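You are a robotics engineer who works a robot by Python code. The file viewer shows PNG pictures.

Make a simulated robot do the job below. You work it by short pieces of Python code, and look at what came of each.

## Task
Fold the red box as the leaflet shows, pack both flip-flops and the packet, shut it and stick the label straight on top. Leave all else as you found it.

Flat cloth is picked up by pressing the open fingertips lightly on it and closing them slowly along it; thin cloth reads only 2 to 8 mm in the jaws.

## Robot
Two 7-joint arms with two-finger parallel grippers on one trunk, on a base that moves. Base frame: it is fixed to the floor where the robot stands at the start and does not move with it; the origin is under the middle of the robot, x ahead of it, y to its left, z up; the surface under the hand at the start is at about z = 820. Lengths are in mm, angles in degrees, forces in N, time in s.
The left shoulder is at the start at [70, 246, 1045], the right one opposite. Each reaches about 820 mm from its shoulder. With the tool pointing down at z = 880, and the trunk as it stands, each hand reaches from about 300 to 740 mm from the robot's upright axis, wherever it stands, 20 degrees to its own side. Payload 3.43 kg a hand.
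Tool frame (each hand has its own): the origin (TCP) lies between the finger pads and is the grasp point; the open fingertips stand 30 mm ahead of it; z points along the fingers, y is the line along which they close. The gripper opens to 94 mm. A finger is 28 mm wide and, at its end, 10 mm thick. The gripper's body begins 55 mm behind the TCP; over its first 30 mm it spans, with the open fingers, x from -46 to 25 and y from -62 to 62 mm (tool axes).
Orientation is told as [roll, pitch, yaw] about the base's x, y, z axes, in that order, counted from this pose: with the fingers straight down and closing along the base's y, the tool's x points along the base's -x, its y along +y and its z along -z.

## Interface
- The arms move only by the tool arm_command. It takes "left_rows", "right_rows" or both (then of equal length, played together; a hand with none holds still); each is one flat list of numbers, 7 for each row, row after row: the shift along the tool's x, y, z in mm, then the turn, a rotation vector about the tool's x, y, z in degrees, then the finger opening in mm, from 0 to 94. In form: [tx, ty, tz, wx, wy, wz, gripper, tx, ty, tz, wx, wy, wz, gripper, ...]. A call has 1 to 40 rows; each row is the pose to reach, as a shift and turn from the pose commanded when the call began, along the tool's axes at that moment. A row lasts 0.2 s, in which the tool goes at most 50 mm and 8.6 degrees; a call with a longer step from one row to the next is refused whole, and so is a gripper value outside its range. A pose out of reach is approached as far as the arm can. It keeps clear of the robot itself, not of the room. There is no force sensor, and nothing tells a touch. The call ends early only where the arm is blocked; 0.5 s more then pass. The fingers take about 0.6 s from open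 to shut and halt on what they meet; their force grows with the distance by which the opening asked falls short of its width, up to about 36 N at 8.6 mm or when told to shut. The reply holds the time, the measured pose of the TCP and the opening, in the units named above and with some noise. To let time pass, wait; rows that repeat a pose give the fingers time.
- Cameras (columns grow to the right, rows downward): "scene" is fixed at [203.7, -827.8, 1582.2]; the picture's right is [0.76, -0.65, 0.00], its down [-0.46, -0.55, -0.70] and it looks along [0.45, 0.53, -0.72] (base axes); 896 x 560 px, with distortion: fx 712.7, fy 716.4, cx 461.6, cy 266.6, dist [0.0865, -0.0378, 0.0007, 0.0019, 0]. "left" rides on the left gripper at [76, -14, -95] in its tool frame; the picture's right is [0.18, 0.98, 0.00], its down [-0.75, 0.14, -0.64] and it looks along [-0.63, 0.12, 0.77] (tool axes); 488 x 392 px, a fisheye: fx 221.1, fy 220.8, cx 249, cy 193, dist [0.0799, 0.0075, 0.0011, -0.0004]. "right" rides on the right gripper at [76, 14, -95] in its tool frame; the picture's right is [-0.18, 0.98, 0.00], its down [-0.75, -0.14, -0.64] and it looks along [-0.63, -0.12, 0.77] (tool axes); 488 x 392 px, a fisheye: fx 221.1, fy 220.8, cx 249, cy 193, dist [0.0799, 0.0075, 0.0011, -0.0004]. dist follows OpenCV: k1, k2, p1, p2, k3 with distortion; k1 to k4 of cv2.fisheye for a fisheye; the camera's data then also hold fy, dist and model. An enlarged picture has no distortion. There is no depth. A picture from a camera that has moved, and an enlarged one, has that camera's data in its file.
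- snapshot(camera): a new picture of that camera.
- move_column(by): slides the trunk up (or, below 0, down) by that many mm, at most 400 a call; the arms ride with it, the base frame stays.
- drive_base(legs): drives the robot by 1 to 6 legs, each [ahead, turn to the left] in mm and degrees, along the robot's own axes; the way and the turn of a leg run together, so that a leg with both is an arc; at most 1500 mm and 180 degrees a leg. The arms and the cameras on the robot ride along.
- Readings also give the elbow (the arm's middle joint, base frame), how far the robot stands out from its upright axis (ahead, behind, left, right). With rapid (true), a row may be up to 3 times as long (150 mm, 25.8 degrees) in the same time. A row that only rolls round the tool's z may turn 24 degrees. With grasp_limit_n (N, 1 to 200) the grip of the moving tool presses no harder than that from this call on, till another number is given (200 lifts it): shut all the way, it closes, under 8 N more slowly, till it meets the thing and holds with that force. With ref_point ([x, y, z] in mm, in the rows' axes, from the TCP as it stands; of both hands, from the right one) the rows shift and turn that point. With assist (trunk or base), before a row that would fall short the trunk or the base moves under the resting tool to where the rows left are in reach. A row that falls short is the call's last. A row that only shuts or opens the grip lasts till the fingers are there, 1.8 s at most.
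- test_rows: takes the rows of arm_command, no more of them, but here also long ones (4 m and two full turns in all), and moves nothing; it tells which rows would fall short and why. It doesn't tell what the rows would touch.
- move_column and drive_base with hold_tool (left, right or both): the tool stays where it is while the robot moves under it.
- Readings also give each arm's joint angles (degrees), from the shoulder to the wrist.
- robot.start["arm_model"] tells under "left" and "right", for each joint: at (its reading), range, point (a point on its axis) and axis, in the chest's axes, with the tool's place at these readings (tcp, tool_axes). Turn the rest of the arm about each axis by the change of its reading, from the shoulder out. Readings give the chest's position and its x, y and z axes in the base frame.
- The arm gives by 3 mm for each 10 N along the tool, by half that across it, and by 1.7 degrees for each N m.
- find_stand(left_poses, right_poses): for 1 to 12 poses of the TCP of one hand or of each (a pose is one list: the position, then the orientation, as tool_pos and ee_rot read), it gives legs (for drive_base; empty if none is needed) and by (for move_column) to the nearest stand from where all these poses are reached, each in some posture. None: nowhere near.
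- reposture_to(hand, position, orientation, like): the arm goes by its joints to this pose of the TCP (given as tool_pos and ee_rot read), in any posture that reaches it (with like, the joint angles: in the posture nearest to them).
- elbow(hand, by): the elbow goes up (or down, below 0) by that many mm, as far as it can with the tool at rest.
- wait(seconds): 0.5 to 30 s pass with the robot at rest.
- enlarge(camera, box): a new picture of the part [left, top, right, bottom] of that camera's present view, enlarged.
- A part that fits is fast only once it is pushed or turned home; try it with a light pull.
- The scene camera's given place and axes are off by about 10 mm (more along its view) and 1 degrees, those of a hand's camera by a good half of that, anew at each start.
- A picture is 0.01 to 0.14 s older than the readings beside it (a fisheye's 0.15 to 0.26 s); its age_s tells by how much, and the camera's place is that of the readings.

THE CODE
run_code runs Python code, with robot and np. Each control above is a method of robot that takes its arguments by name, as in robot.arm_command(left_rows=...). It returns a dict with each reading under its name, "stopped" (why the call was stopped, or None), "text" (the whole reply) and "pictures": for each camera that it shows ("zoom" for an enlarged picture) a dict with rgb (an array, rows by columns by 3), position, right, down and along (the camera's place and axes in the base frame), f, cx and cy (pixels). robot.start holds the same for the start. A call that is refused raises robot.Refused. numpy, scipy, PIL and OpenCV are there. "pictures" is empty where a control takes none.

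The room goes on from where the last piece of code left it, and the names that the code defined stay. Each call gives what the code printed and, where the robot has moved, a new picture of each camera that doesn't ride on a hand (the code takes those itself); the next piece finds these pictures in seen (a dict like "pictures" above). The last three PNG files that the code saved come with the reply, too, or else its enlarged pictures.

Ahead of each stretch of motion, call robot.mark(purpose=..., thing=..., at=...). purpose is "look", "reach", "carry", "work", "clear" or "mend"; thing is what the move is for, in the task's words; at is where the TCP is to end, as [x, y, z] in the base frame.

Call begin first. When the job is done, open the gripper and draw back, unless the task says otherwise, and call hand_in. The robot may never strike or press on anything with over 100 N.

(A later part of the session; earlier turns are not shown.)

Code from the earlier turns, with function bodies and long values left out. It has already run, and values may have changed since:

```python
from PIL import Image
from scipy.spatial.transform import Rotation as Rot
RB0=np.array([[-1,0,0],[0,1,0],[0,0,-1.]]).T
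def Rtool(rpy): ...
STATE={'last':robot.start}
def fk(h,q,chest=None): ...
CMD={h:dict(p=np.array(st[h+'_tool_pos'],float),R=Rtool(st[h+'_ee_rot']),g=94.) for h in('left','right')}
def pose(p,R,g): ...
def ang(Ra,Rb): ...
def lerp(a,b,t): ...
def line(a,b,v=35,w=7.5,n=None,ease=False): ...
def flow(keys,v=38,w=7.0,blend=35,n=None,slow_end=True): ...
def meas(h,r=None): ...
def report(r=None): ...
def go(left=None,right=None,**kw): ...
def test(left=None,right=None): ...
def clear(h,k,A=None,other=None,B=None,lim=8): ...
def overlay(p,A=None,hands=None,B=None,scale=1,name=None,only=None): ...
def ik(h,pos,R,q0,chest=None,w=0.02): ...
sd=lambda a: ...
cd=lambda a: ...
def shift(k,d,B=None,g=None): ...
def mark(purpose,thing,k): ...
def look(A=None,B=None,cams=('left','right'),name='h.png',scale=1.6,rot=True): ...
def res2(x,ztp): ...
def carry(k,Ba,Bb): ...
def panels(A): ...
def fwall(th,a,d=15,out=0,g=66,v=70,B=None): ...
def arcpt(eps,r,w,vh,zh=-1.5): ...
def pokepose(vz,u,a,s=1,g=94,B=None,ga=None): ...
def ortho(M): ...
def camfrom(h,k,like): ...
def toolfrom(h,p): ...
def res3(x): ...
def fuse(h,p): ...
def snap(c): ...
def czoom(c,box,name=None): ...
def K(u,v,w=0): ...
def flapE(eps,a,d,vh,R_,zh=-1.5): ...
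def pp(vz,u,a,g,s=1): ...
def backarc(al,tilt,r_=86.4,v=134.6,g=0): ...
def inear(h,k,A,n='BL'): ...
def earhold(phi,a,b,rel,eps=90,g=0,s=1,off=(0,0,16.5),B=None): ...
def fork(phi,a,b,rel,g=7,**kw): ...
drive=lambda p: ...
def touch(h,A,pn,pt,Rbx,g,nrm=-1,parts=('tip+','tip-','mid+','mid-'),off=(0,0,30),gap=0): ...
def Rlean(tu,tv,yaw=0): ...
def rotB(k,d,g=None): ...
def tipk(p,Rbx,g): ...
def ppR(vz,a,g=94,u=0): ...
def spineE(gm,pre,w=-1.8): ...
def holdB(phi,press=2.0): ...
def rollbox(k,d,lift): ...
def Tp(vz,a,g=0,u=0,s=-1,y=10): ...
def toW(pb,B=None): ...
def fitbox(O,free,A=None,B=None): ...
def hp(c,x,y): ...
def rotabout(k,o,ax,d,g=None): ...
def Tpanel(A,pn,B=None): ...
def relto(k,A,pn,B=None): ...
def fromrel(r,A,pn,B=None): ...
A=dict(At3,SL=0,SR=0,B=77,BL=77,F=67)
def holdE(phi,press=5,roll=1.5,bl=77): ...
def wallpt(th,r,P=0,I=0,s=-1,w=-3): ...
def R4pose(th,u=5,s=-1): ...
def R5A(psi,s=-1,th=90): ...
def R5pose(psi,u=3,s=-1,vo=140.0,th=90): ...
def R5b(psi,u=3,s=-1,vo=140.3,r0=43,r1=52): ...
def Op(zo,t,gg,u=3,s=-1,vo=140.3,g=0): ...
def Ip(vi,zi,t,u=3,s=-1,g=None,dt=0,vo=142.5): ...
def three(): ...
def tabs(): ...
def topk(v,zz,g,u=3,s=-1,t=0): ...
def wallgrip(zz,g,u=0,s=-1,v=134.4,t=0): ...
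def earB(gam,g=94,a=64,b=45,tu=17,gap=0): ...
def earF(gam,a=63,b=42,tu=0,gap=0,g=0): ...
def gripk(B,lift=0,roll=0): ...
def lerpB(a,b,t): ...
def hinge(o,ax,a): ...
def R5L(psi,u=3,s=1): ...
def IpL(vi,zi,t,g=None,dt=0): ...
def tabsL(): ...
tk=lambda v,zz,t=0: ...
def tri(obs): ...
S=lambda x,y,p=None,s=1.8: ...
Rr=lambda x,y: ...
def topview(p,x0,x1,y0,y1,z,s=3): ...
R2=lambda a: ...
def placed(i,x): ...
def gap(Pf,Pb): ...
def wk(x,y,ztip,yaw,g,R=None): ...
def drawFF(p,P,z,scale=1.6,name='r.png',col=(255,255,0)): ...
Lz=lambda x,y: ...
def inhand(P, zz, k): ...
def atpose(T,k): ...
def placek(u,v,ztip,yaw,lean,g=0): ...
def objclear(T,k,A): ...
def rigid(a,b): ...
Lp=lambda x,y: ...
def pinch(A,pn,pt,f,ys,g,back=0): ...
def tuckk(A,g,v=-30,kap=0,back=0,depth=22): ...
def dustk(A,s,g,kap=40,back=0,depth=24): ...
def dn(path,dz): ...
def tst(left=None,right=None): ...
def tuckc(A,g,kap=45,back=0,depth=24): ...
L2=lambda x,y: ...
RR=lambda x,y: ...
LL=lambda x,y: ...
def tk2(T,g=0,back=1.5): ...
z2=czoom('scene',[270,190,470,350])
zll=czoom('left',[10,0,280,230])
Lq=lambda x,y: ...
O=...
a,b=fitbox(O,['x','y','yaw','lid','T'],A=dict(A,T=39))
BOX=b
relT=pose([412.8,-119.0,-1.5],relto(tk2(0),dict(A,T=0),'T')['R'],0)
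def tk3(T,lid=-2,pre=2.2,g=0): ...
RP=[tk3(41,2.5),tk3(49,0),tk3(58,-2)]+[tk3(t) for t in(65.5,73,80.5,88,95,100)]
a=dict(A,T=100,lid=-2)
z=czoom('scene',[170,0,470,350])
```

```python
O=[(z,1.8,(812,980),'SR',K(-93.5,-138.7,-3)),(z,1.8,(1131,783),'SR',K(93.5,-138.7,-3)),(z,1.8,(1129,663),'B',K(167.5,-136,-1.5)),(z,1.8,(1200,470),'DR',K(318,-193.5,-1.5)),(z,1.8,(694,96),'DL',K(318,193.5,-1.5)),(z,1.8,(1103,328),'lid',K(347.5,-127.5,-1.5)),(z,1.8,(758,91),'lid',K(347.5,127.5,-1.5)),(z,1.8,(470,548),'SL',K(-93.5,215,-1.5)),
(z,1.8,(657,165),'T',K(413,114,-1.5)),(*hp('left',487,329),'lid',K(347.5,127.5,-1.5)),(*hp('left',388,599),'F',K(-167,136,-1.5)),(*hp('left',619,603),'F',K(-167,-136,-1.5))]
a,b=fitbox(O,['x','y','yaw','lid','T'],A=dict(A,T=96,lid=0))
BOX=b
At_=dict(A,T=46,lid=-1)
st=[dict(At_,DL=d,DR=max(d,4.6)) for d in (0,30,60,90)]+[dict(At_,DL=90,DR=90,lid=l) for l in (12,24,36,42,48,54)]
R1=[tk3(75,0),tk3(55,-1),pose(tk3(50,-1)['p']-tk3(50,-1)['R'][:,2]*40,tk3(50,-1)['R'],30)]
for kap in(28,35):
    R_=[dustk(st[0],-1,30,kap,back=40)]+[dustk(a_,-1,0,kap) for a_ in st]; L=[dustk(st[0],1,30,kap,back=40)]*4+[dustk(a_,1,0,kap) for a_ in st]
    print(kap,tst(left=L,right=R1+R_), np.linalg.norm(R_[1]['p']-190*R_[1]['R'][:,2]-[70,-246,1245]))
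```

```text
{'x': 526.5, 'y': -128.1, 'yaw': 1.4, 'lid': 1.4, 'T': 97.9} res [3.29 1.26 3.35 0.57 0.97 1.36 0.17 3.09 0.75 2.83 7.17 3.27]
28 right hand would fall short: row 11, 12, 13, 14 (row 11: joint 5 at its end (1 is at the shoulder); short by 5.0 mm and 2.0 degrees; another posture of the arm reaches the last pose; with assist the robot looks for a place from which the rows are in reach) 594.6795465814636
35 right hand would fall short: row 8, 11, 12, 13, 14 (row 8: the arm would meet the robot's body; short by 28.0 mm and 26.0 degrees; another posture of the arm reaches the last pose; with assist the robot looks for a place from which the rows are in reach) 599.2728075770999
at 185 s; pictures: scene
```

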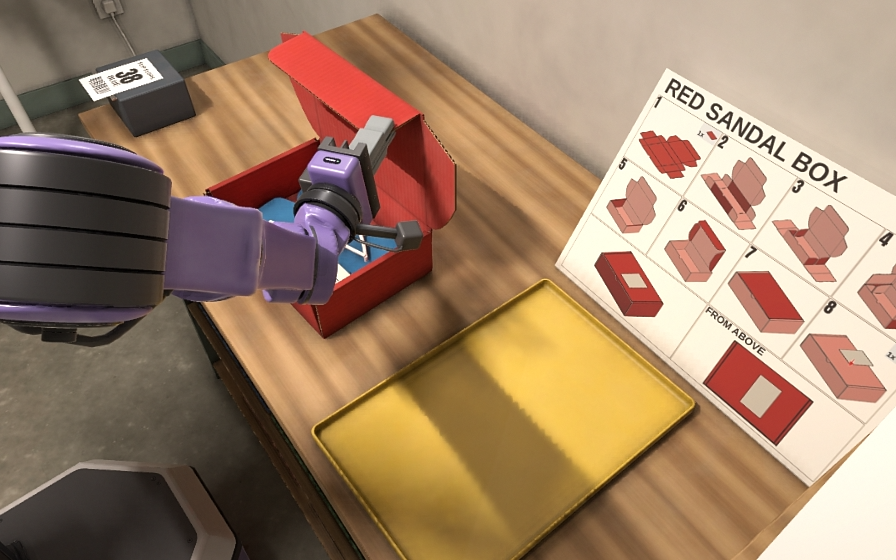

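```python
RP=[tk3(91,1,1.5),tk3(84,0.5,1),tk3(77,0,0.5),tk3(70,-0.5,0),tk3(63,-1,0),tk3(56,-1.3,0),tk3(50,-1.5,0)]
print(ang(CMD['right']['R'],RP[0]['R']),RP[0]['p']-CMD['right']['p'])
k=dict(RP[-1],g=26); k2=pose(k['p']-k['R'][:,2]*40,k['R'],30)
RP+=[k,lerp(k,k2,.45),k2]
mark('clear','tuck flap',k2); go(right=RP)
a=dict(A,T=47,lid=-1.5)
P1=look(a)
z=czoom('scene',[170,0,470,350]); overlay(z,a,scale=1.8,name='z1.png')
```

```text
6.06988229933774 [0.66 1.16 8.48]
t 187.6 stopped: None chest [1.7, 0.2, 1245.3]
  left pos [ 521.2   85.4 1176.6] err(box axes) [ 0.8  -1.19 -0.94] rot err [ 0.1 -0.   0.1] g 0.1 q [136  23  48  90 -16 -80  66]
  right pos [ 568.  -267.1 1147.9] err(box axes) [-0.05 -1.04  1.21] rot err [0.12 0.06 0.02] g 29.5 q [ 158   22   -8  112 -123   35   -9]
at 188 s; pictures: scene, h.png, z1.png
```

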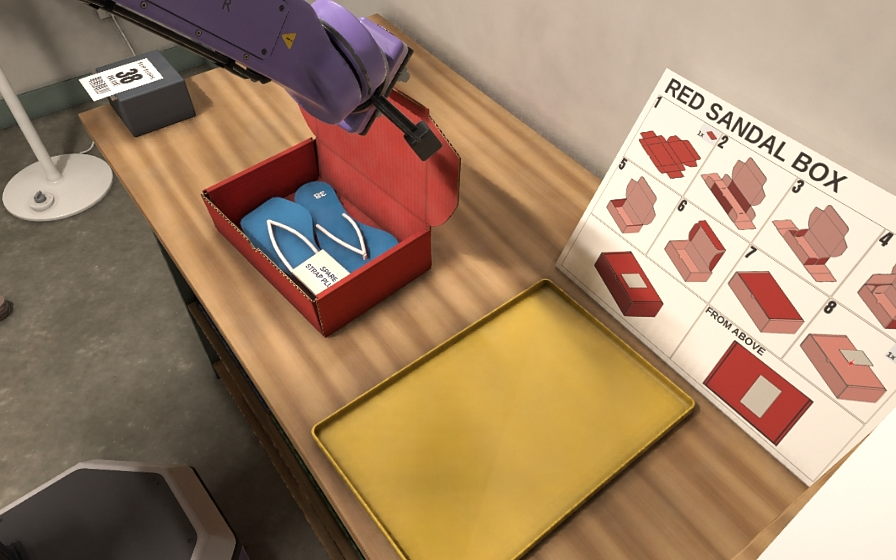

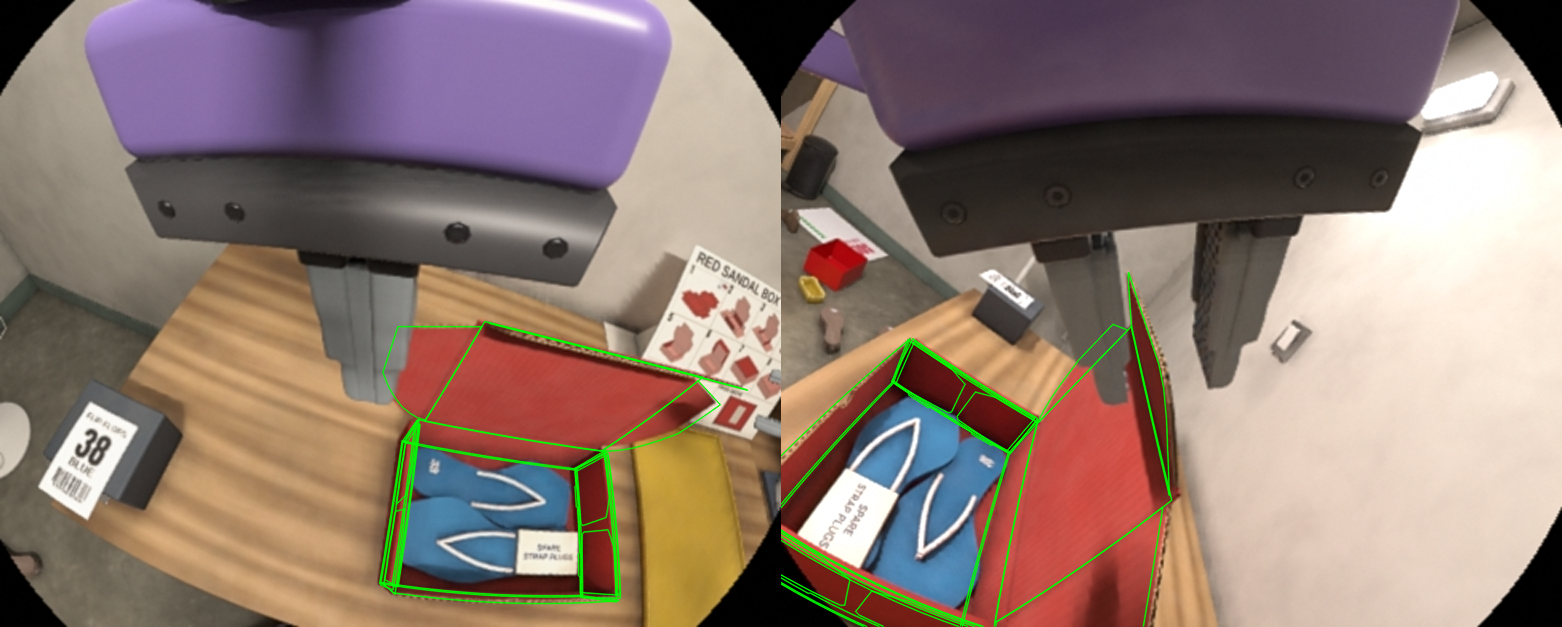

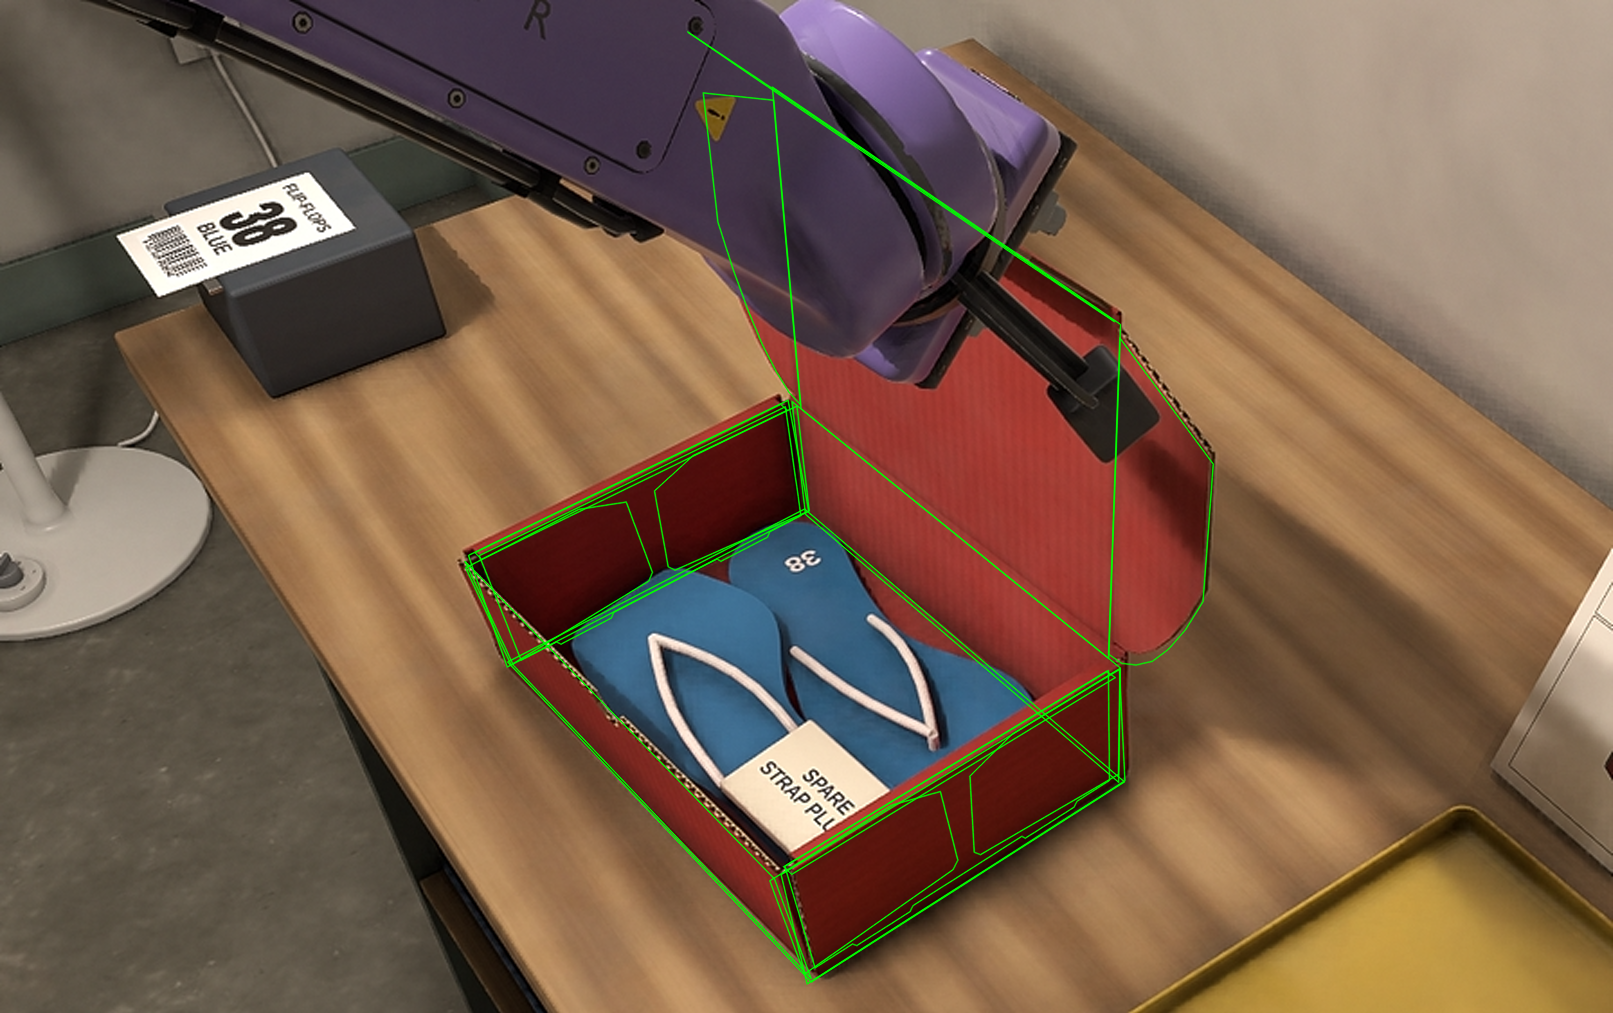

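```python
O=[(z,1.8,(815,975),'SR',K(-93.5,-138.7,-3)),(z,1.8,(1129,775),'SR',K(93.5,-138.7,-3)),(z,1.8,(1126,654),'B',K(167.5,-136,-1.5)),(z,1.8,(1215,459),'DR',K(318,-193.5,-1.5)),(z,1.8,(1119,313),'lid',K(347.5,-127.5,-1.5)),(z,1.8,(465,551),'SL',K(-93.5,215,-1.5)),(z,1.8,(780,396),'SL',K(93.5,215,-1.5)),(z,1.8,(460,562),'F',K(-167,136,-1.5)),(z,1.8,(778,870),'F',K(-167,-136,-1.5)),
(*hp('left',486,322),'lid',K(347.5,127.5,-1.5)),(*hp('left',388,595),'F',K(-167,136,-1.5))]
a,b=fitbox(O,['x','y','yaw','lid','roll','pitch','dz'],A=dict(A,T=48,lid=-1.5),B=dict(BOX,roll=0,pitch=0,dz=0))
a,b=fitbox(O,['x','y','yaw','lid'],A=dict(A,T=48,lid=-1.5))
BOX=b; A.update(T=48,lid=a['lid'])
st=[dict(A,DL=d,DR=max(d,4.6)) for d in (0,30,60,90)]+[dict(A,DL=90,DR=90,lid=l) for l in (12,24,36,42,48,54)]
for kap in(24,28,32):
    R_=[dustk(st[0],-1,30,kap,back=40)]+[dustk(a_,-1,0,kap) for a_ in st]; L=[dustk(st[0],1,30,kap,back=40)]+[dustk(a_,1,0,kap) for a_ in st]
    print(kap,tst(left=L,right=R_))
print(STATE['last']['right_elbow'],STATE['last']['left_elbow'])
```

```text
{'x': 528.4, 'y': -125.2, 'yaw': 2.3, 'lid': -0.4, 'roll': 0.3, 'pitch': -0.1, 'dz': 1.2} res [2.35 0.68 1.72 1.41 1.69 0.65 2.12 1.41 1.57 3.44 4.13]
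{'x': 528.6, 'y': -125.3, 'yaw': 2.3, 'lid': -0.5} res [2.51 0.21 2.01 1.81 1.61 0.42 1.2  0.67 1.46 5.29 3.68]
24 right hand would fall short: row 4, 9, 10, 11 (row 4: the arm would meet the robot's body; short by 15.0 mm and 14.0 degrees; another posture of the arm reaches the last pose; with assist the robot looks for a place from which the rows are in reach)
28 right hand would fall short: row 8, 9, 10, 11 (row 8: joint 5 at its end (1 is at the shoulder); short by 6.0 mm and 2.0 degrees; another posture of the arm reaches the last pose; with assist the robot looks for a place from which the rows are in reach)
32 right hand would fall short: row 5, 8, 9, 10, 11 (row 5: the arm would meet the robot's body; short by 26.0 mm and 23.0 degrees; another posture of the arm reaches the last pose; with assist the robot looks for a place from which the rows are in reach)
[196.3, -362.3, 1483.0] [275.5, 339.6, 1431.5]
at 188 s; pictures: scene
```

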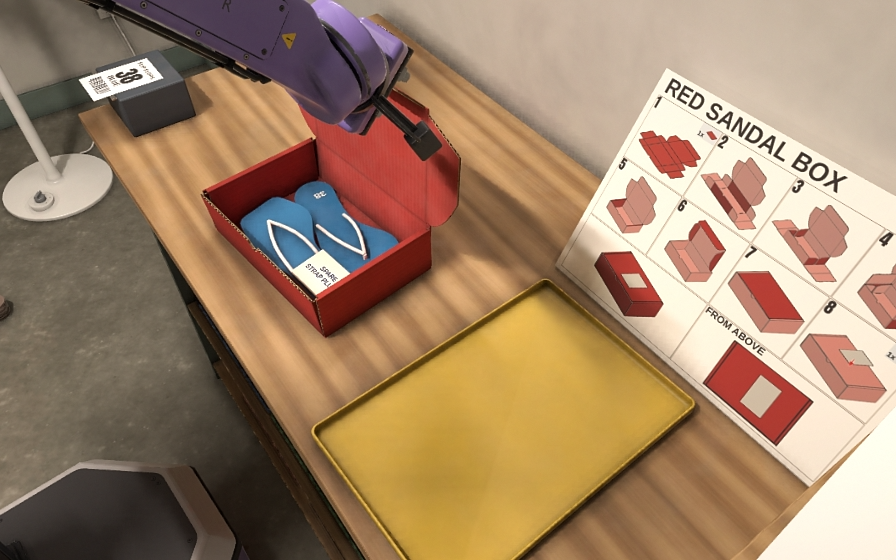

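```python
q0=np.array(STATE['last']['right_joint angles'])
def simrep(kt,like):
    q1,e1,e2=ik('right',kt['p'],kt['R'],like); out=[]
    for t in np.linspace(0,1,15):
        p,R,pts,ax=fk('right',q0+(q1-q0)*t); k=pose(p,R,30); c=clear('right',k,A,other=CMD['left'],lim=60)
        out.append((np.round(p).astype(int).tolist(),c[:1]))
    return q1,e1,out
pre=dustk(A,-1,30,28,back=42)
for name,kt in(('pre',pre),('far',shift(dustk(A,-1,30,28,back=90),(-40,-20,0)))):
    q1,e1,out=simrep(kt,[109,40,60,55,-5,-95,-45]); print(name,kt['p'],np.round(q1),round(e1,1))
    for o in out: print('   ',o)
```

```text
pre [ 638.49 -335.2  1087.88] [ 103.   38.   59.   44.   -6. -103.  -56.] 0.2
    ([569, -267, 1148], [(22.1, 'tip-', 'T')])
    ([609, -272, 1152], [(7.8, 'tip+', 'T')])
    ([644, -278, 1156], [(32.2, 'mid+', 'T')])
    ([672, -286, 1158], [(44.6, 'rail', 'T')])
    ([694, -296, 1157], [(49.2, 'rail', 'T')])
    ([708, -306, 1152], [(56.0, 'rail', 'T')])
    ([716, -315, 1144], [])
    ([718, -322, 1134], [])
    ([714, -327, 1122], [])
    ([706, -330, 1110], [])
    ([695, -330, 1100], [(49.2, 'tip+', 'DR')])
    ([681, -330, 1092], [(30.6, 'tip+', 'DR')])
    ([667, -329, 1088], [(14.4, 'tip+', 'DR')])
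    ([653, -330, 1087], [(12.5, 'tip+', 'DR')])
    ([638, -335, 1088], [(22.0, 'tip-', 'DR')])
far [ 601.26 -379.16 1130.29] [ 112.   48.   58.   54.   -7. -108.  -53.] 0.0
    ([569, -267, 1148], [(22.1, 'tip-', 'T')])
    ([606, -273, 1152], [(6.9, 'tip+', 'T')])
    ([638, -281, 1156], [(31.2, 'mid+', 'T')])
    ([663, -292, 1159], [(50.8, 'rail', 'T')])
    ([681, -305, 1158], [(53.9, 'rail', 'T')])
    ([692, -319, 1155], [])
    ([696, -331, 1148], [])
    ([695, -342, 1140], [])
    ([688, -350, 1132], [])
    ([677, -356, 1124], [(59.2, 'tip+', 'DR')])
    ([664, -359, 1119], [(48.4, 'tip+', 'DR')])
    ([649, -362, 1117], [(45.8, 'tip+', 'DR')])
    ([633, -365, 1118], [(54.2, 'tip+', 'DR')])
    ([617, -370, 1123], [])
    ([601, -379, 1130], [])
at 188 s; pictures: none, as the robot has not moved
```

```python
KAP=28
kr=pose([560,-375,1150],CMD['right']['R'],30)
preL=dustk(A,1,32,KAP,back=44)
LP=flow([CMD['left'],shift(dustk(A,1,32,KAP,back=70),(-25,10,0)),preL],v=34,w=7.5,blend=25)
RP=line(CMD['right'],kr,n=5,ease=True)
for k in LP: print(k['p'],clear('left',k,A,lim=30))
test(left=LP,right=RP)
mark('reach','dust flaps',preL); go(left=LP,right=RP)
q0=np.array(STATE['last']['right_joint angles'])
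kt=shift(dustk(A,-1,30,KAP,back=75),(-15,-15,0))
q1,e1,out=simrep(kt,[109,40,60,55,-5,-95,-45]); print(kt['p'],np.round(q1),round(e1,1))
for o in out: print('   ',o)
P1=look(A)
```

```text
[ 524.2    87.89 1174.56] []
[ 528.97   89.53 1170.85] []
[ 534.54   91.44 1166.51] []
[ 540.76   93.57 1161.67] []
[ 547.48   95.88 1156.44] []
[ 554.56   98.31 1150.92] []
[ 561.87  100.82 1145.24] []
[ 569.24  103.35 1139.5 ] []
[ 576.54  105.86 1133.82] []
[ 583.63  108.29 1128.3 ] []
[ 590.35  110.6  1123.07] []
[ 596.57  112.73 1118.23] []
[ 603.52  113.43 1112.59] []
[ 617.64  103.93 1099.66] []
[ 628.78   94.18 1089.16] [(24.2, 'tip-', 'DL'), (24.3, 'tip+', 'DL')]
every row is in reach
t 191.9 stopped: None chest [0.5, 0.9, 1245.1]
  left pos [ 627.8   92.1 1089.5] err(box axes) [-1.06 -2.04  0.34] rot err [-0.27 -0.1  -0.07] g 32.2 q [100  25  74  61 -26 -85 -34]
  right pos [ 561.1 -375.5 1147.9] err(box axes) [ 1.08 -0.54 -2.1 ] rot err [ 0.16 -0.03  0.09] g 29.5 q [ 157   26  -21  102 -137   51  -12]
[ 625.43 -366.18 1117.03] [ 107.   41.   59.   43.   -4. -109.  -55.] 0.0
    ([562, -374, 1150], [])
    ([609, -377, 1156], [])
    ([649, -382, 1164], [])
    ([682, -390, 1169], [])
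    ([705, -398, 1172], [])
    ([721, -407, 1170], [])
    ([728, -414, 1163], [])
    ([728, -418, 1152], [])
    ([721, -418, 1138], [])
    ([710, -412, 1125], [])
    ([695, -403, 1114], [])
    ([678, -391, 1107], [])
    ([660, -379, 1106], [(51.0, 'tip+', 'DR')])
    ([643, -370, 1110], [(50.5, 'tip+', 'DR')])
    ([625, -366, 1117], [(56.3, 'tip-', 'DR')])
at 192 s; pictures: scene, h.png
```

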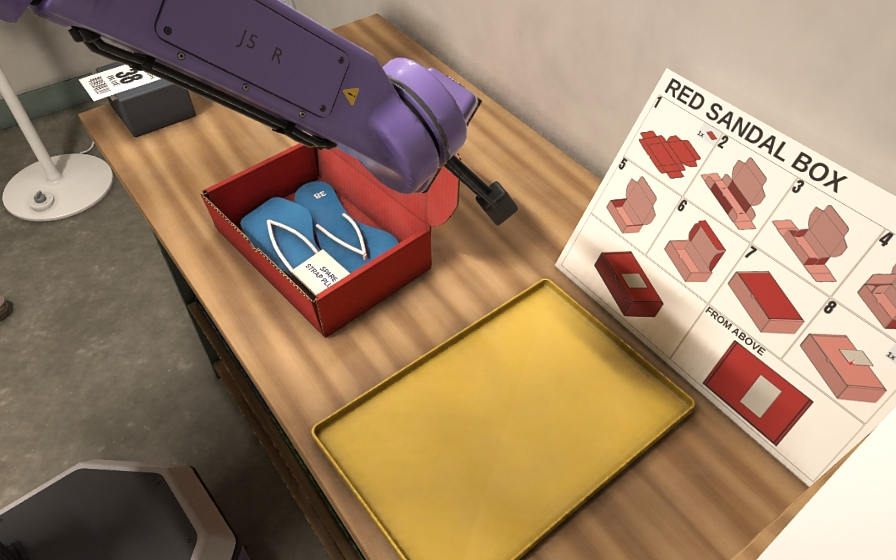

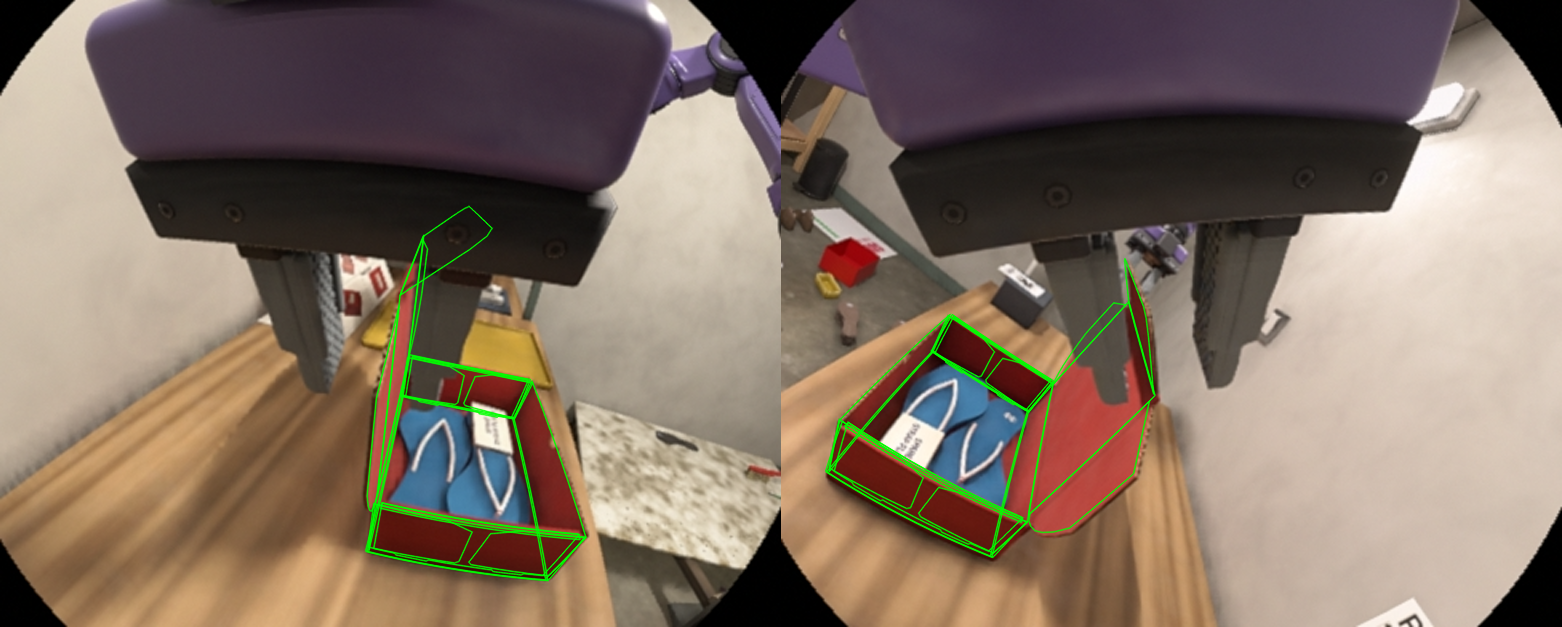

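```python
rpy=Rot.from_matrix(kt['R']@RB0.T).as_euler('xyz',degrees=True); print(rpy,ang(Rtool(rpy),kt['R']))
mark('reach','right dust flap',kt)
r=robot.reposture_to(hand='right',position=[float(x) for x in kt['p']],orientation=[float(x) for x in rpy],like=[float(x) for x in q1]); STATE['last']=r
CMD['right']=pose(kt['p'],kt['R'],30); report(r); print(r['text'][:150])
for kap in(24,28,32):
    R_=[dustk(st[0],-1,30,kap,back=40)]+[dustk(a_,-1,0,kap) for a_ in st]; L=[dustk(st[0],1,30,kap,back=40)]+[dustk(a_,1,0,kap) for a_ in st]
    print(kap,tst(left=L,right=R_))
P1=look(A)
z=czoom('scene',[170,0,470,350]); overlay(z,A,scale=1.8,name='z1.png')
```

```text
[  4.38 -27.62  85.59] 1.0025715526082079e-14
t 195.6 stopped: None chest [0.8, 0.9, 1245.0]
  left pos [ 628.    92.1 1089.3] err(box axes) [-0.87 -2.05  0.14] rot err [-0.27 -0.1  -0.07] g 32.2 q [100  25  74  61 -26 -85 -34]
  right pos [ 627.3 -366.9 1116.8] err(box axes) [ 1.84 -0.79 -0.23] rot err [ 0.02  0.29 -0.14] g 29.5 q [ 108   40   55   43   -2 -108  -56]
time_s: 195.6
left_tool_pos: [628.0, 92.1, 1089.3]
left_ee_rot: [-4.3, -28.2, -85.8]
left_gripper_width: 32.2
left_joint angles: [99.9, 25.1, 73.7, 60
24 every row is in reach
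28 every row is in reach
32 every row is in reach
at 196 s; pictures: scene, h.png, z1.png
```

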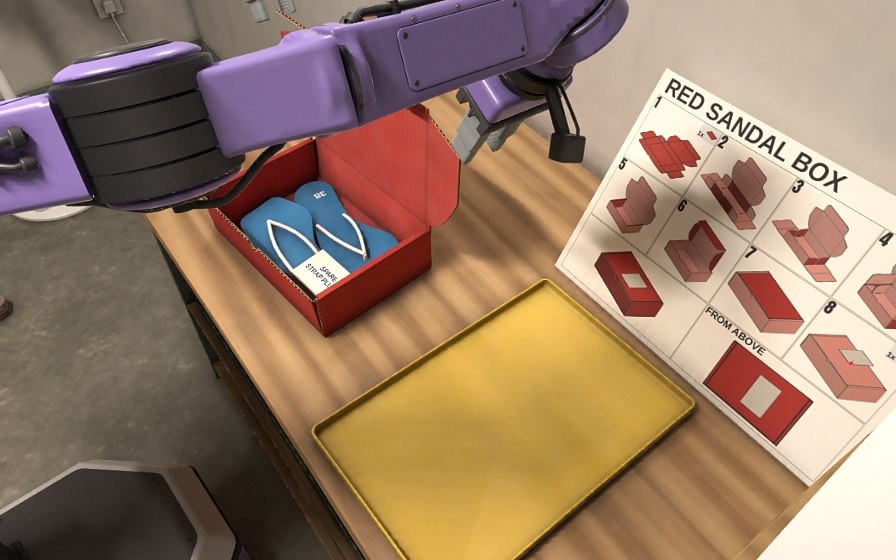

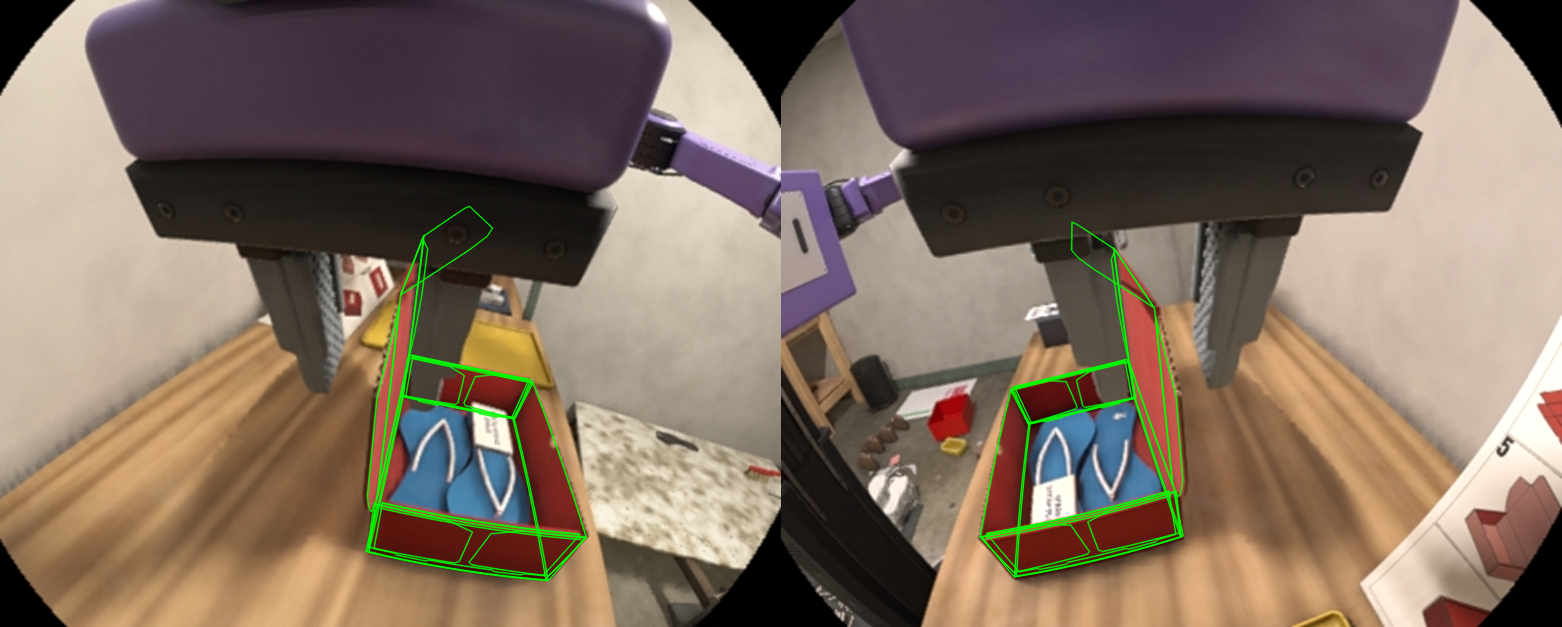

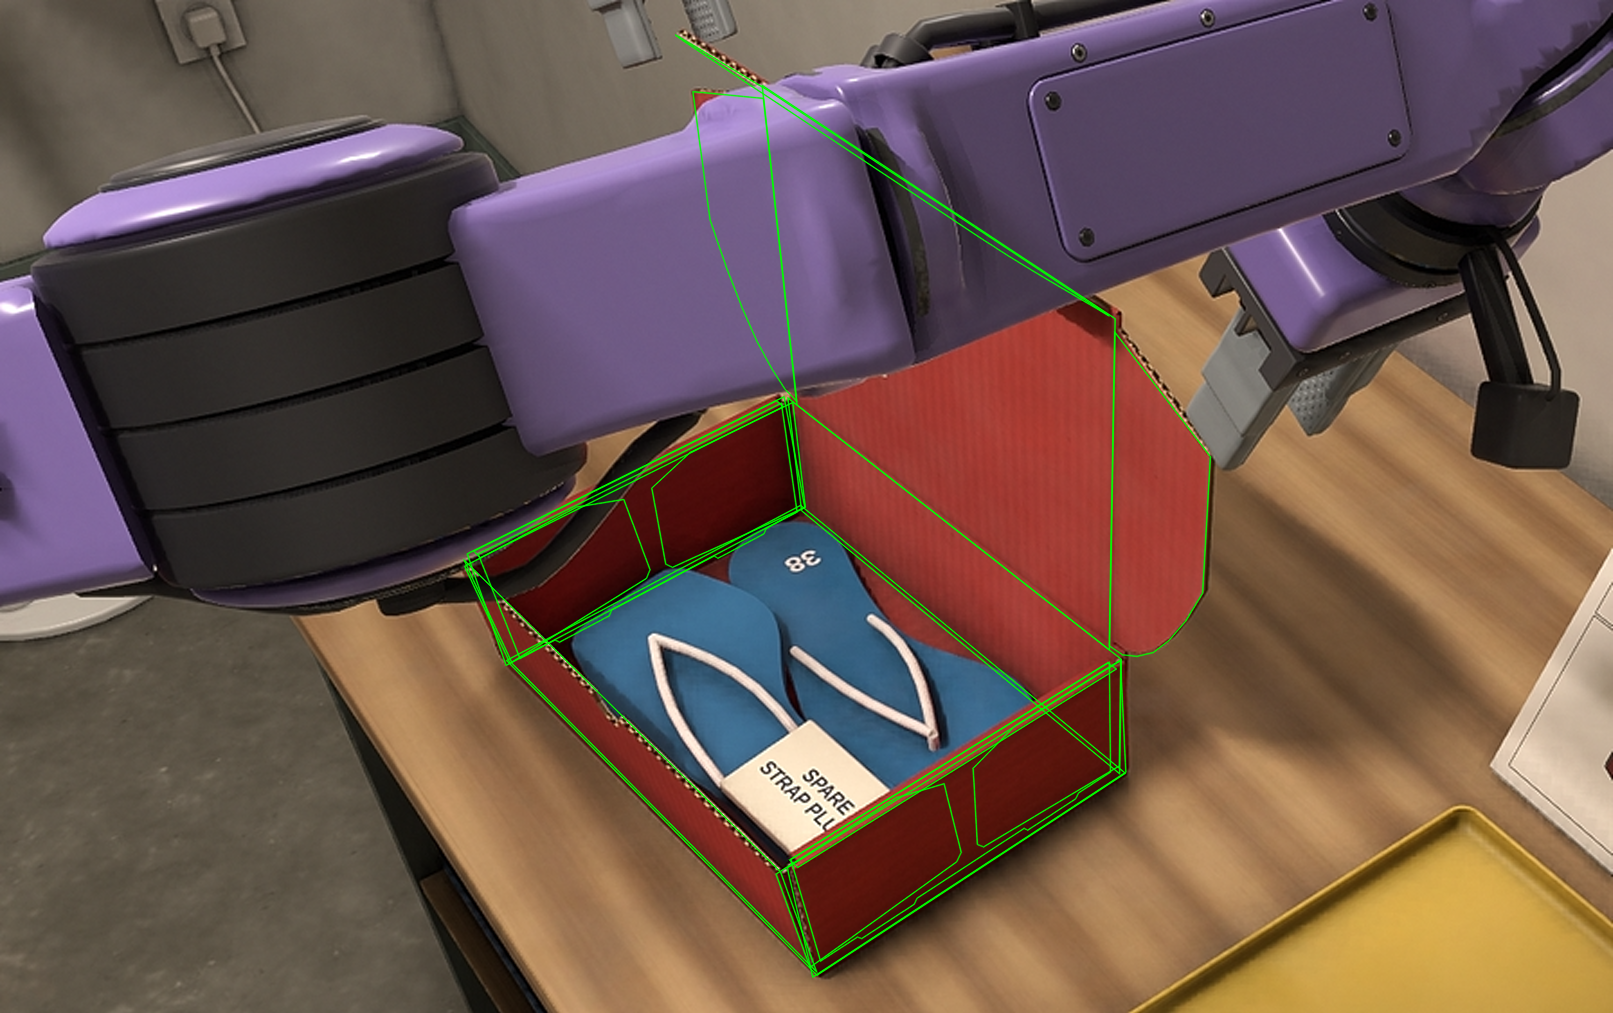

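```python
gl=dustk(A,1,30,KAP,back=1.5); gr=dustk(A,-1,30,KAP,back=1.5)
RP=flow([CMD['right'],dustk(A,-1,30,KAP,back=40),gr],v=22,blend=12); LP=line(CMD['left'],gl,n=len(RP),ease=True)
for k in RP: print(clear('right',k,A,lim=12))
mark('reach','dust flaps',gr); go(left=LP,right=RP)
P1=look(A,name='h0.png')
go(left=[dict(gl,g=0)],right=[dict(gr,g=0)],grasp_limit_n=200)
def dk(s,d,lid=None,pre=0,g=0):
    a=dict(A,DL=d,DR=4.6+d*(92-4.6)/92 if d<92 else d); 
    if lid is not None: a['lid']=lid
    k=dustk(a,s,g,KAP,back=1.5); o,R=Tpanel(a,'lid'); k['p']=k['p']-R[:,0]*pre; return k
ds=[4,10,17.5,25,33,41,49,57,65,73,80,86,90,92]
LP=[dk(1,d,pre=min(d/15,1)*0.8) for d in ds]; RP=[dk(-1,d,pre=min(d/15,1)*0.8) for d in ds]
test(left=LP,right=RP)
mark('work','dust flaps',RP[-1]); go(left=LP,right=RP)
A.update(DL=92,DR=92)
P1=look(A)
z=czoom('scene',[170,0,470,350]); overlay(z,A,scale=1.8,name='z1.png')
```

```text
[]
[]
[]
[]
[]
t 197.2 stopped: None chest [0.6, 0.7, 1245.2]
  left pos [ 627.2   72.8 1051.4] err(box axes) [ 0.12 -1.35 -0.32] rot err [-0.17 -0.1  -0.07] g 30.0 q [ 97  22  72  60 -28 -80 -36]
  right pos [ 636.1 -315.5 1052.4] err(box axes) [-0.72  0.83  0.3 ] rot err [ 0.02  0.29 -0.14] g 29.5 q [101  37  57  47  -8 -96 -59]
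t 198.5 stopped: None chest [0.6, -0.1, 1245.3]
  left pos [ 626.5   73.1 1051.2] err(box axes) [-0.57 -1.02 -0.52] rot err [-0.27 -0.1  -0.07] g 2.0 q [ 97  22  72  60 -28 -79 -37]
  right pos [ 636.2 -315.8 1052.1] err(box axes) [-0.63  0.52  0.  ] rot err [-0.12 -0.05  0.07] g 1.8 q [102  37  57  47  -8 -95 -59]
every row is in reach
t 201.8 stopped: None chest [0.2, 0.1, 1245.3]
  left pos [ 559.9    0.  1055.9] err(box axes) [-1.16 -0.09  0.3 ] rot err [ 0.14 -0.08  0.37] g 2.0 q [133  -7  36  90 -47 -47  89]
  right pos [ 570.4 -249.2 1056.6] err(box axes) [-0.48 -1.47  1.  ] rot err [ 0.03 -0.39  0.1 ] g 1.8 q [144  22  14 107 -55 -30  55]
at 202 s; pictures: scene, h0.png, h.png, z1.png
```

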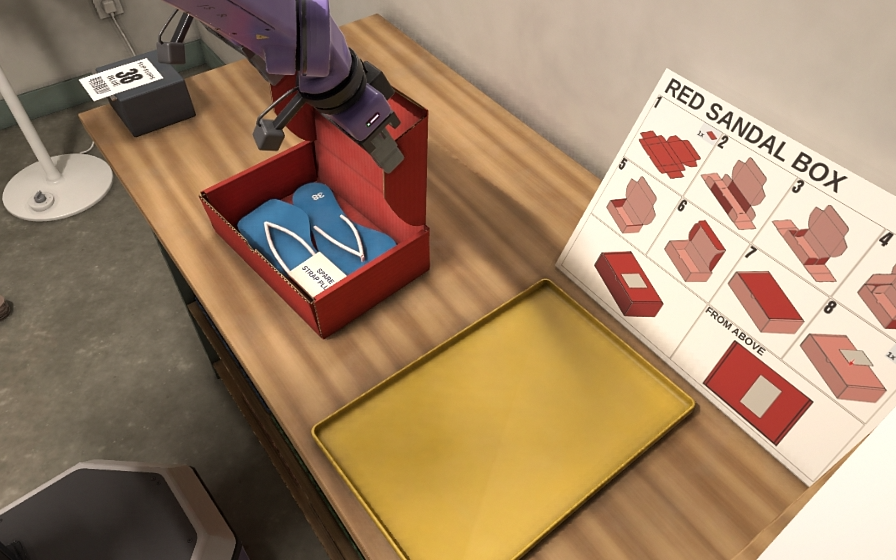

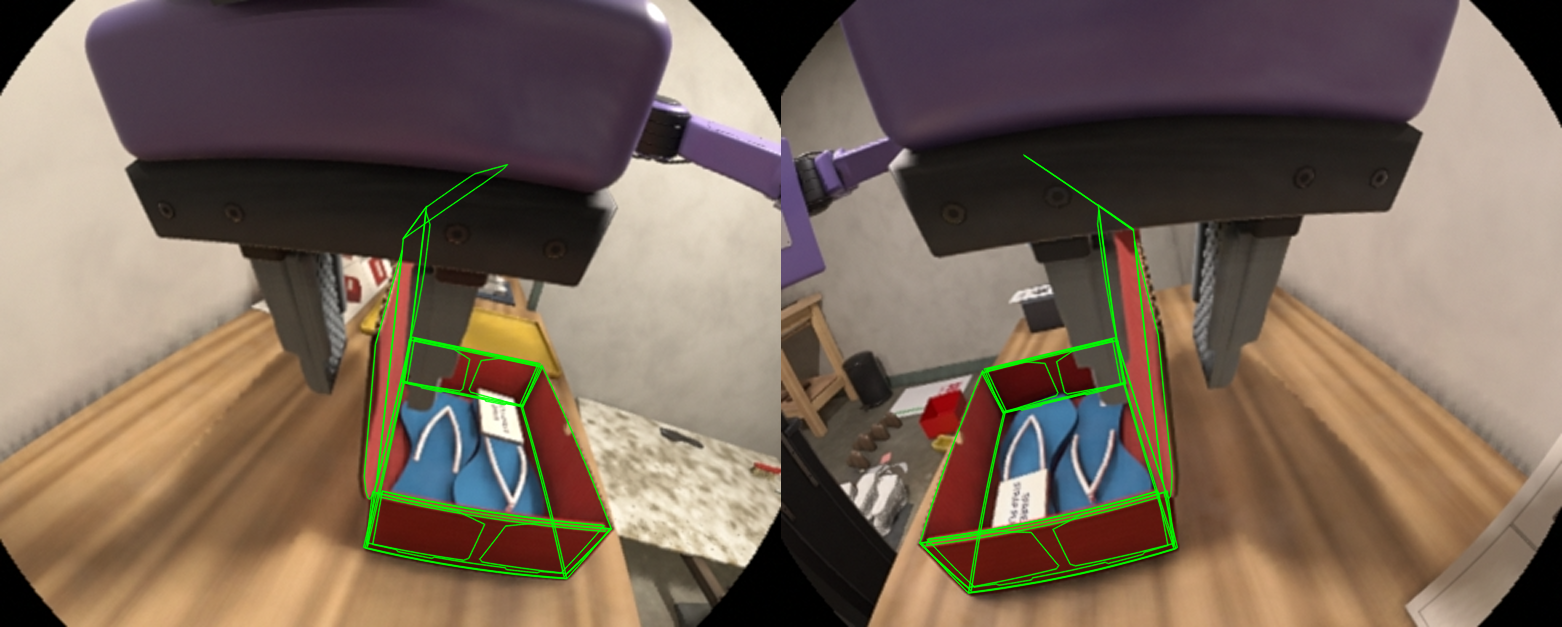

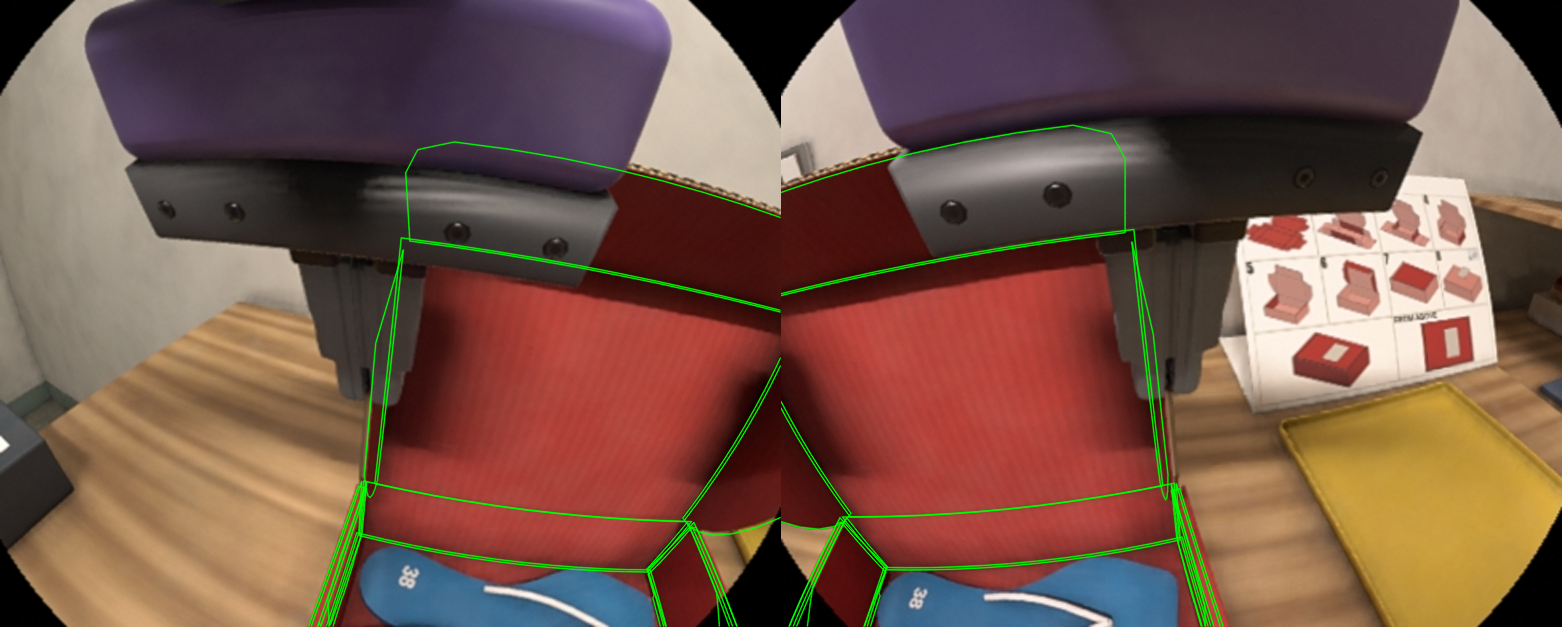

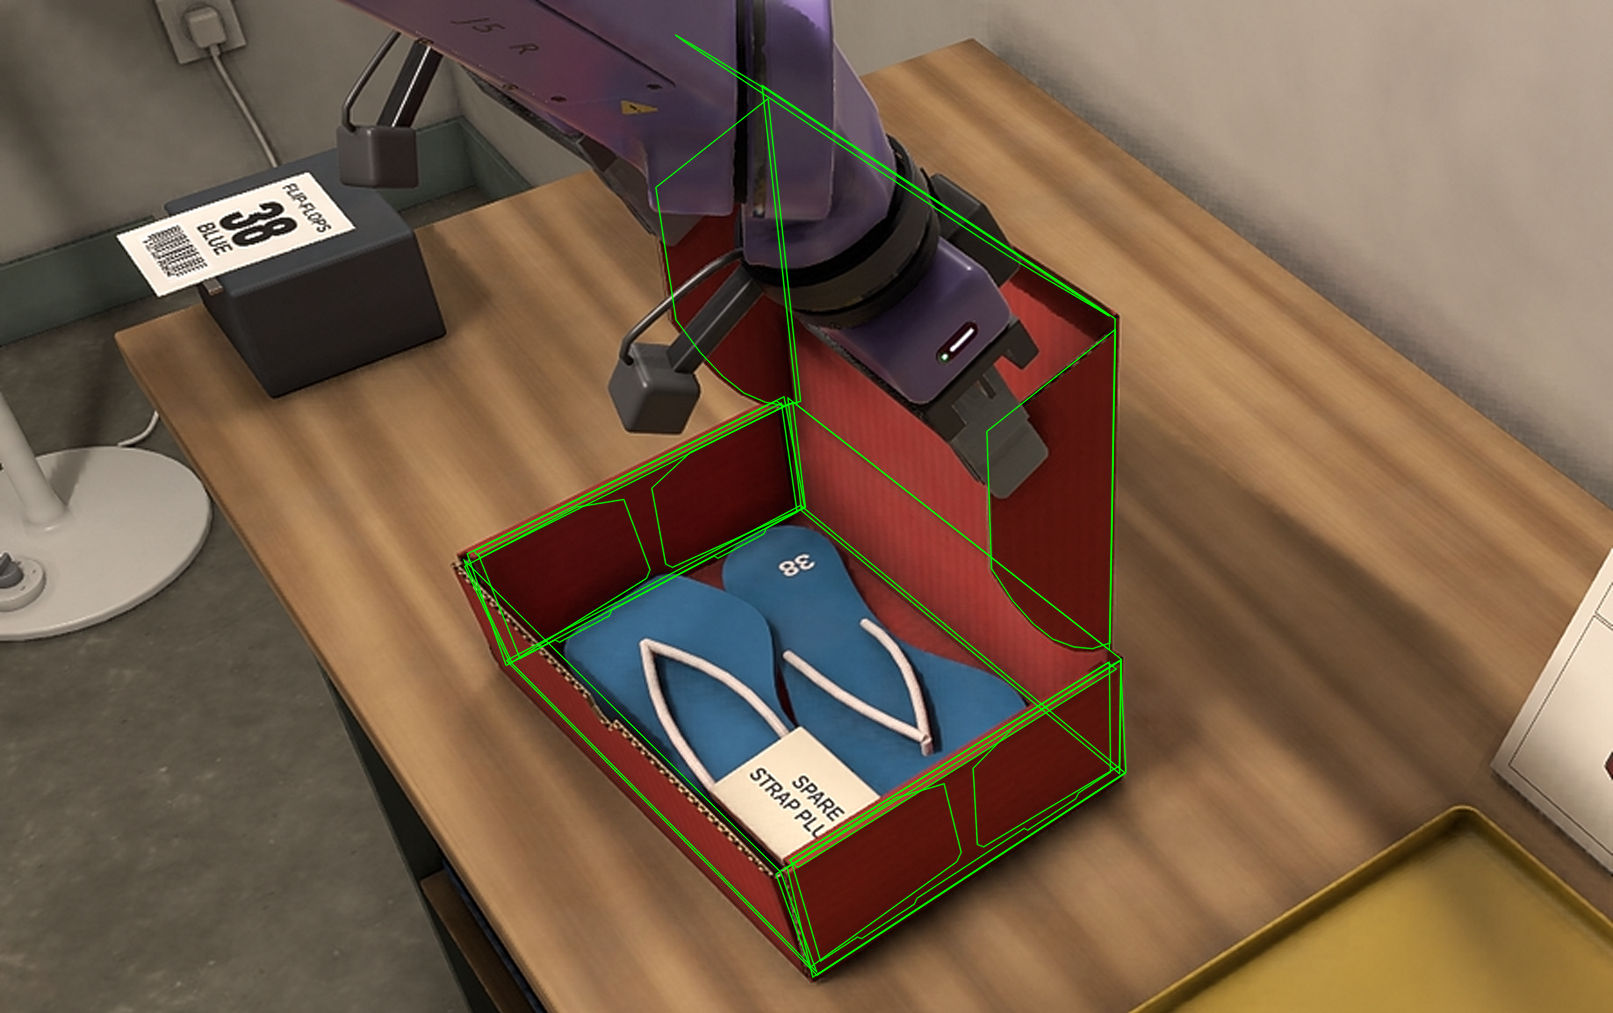

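```python
def dl(s,l,d=92,pre=1.5,g=0):
    k=dk(s,d,lid=l,pre=0.8,g=g); k['p'][2]-=pre; return k
ls=[2,7,13,19,24]
LP=[dl(1,l,pre=min(1.5,l/3)) for l in ls]; RP=[dl(-1,l,pre=min(1.5,l/3)) for l in ls]
full=[30,36,42,47,50]
test(left=LP+[dl(1,l) for l in full],right=RP+[dl(-1,l) for l in full])
mark('work','lid',dl(-1,50)); go(left=LP,right=RP)
A['lid']=24
P1=look(A)
z=czoom('scene',[170,50,470,350]); overlay(z,A,scale=1.8,name='z1.png')
```

```text
every row is in reach
t 204.8 stopped: None chest [-1.1, 0.6, 1245.3]
  left pos [ 499.8   -3.8 1018.5] err(box axes) [-0.54 -1.53  2.89] rot err [-0.19 -0.62  0.22] g 2.0 q [ 124   -2   45  112 -104  -71  153]
  right pos [ 509.3 -252.6 1017.6] err(box axes) [-0.83 -2.46  1.99] rot err [ 0.04 -0.92 -0.18] g 1.8 q [143  -8  -4 131 -19  44   3]
at 205 s; pictures: scene, h.png, z1.png
```

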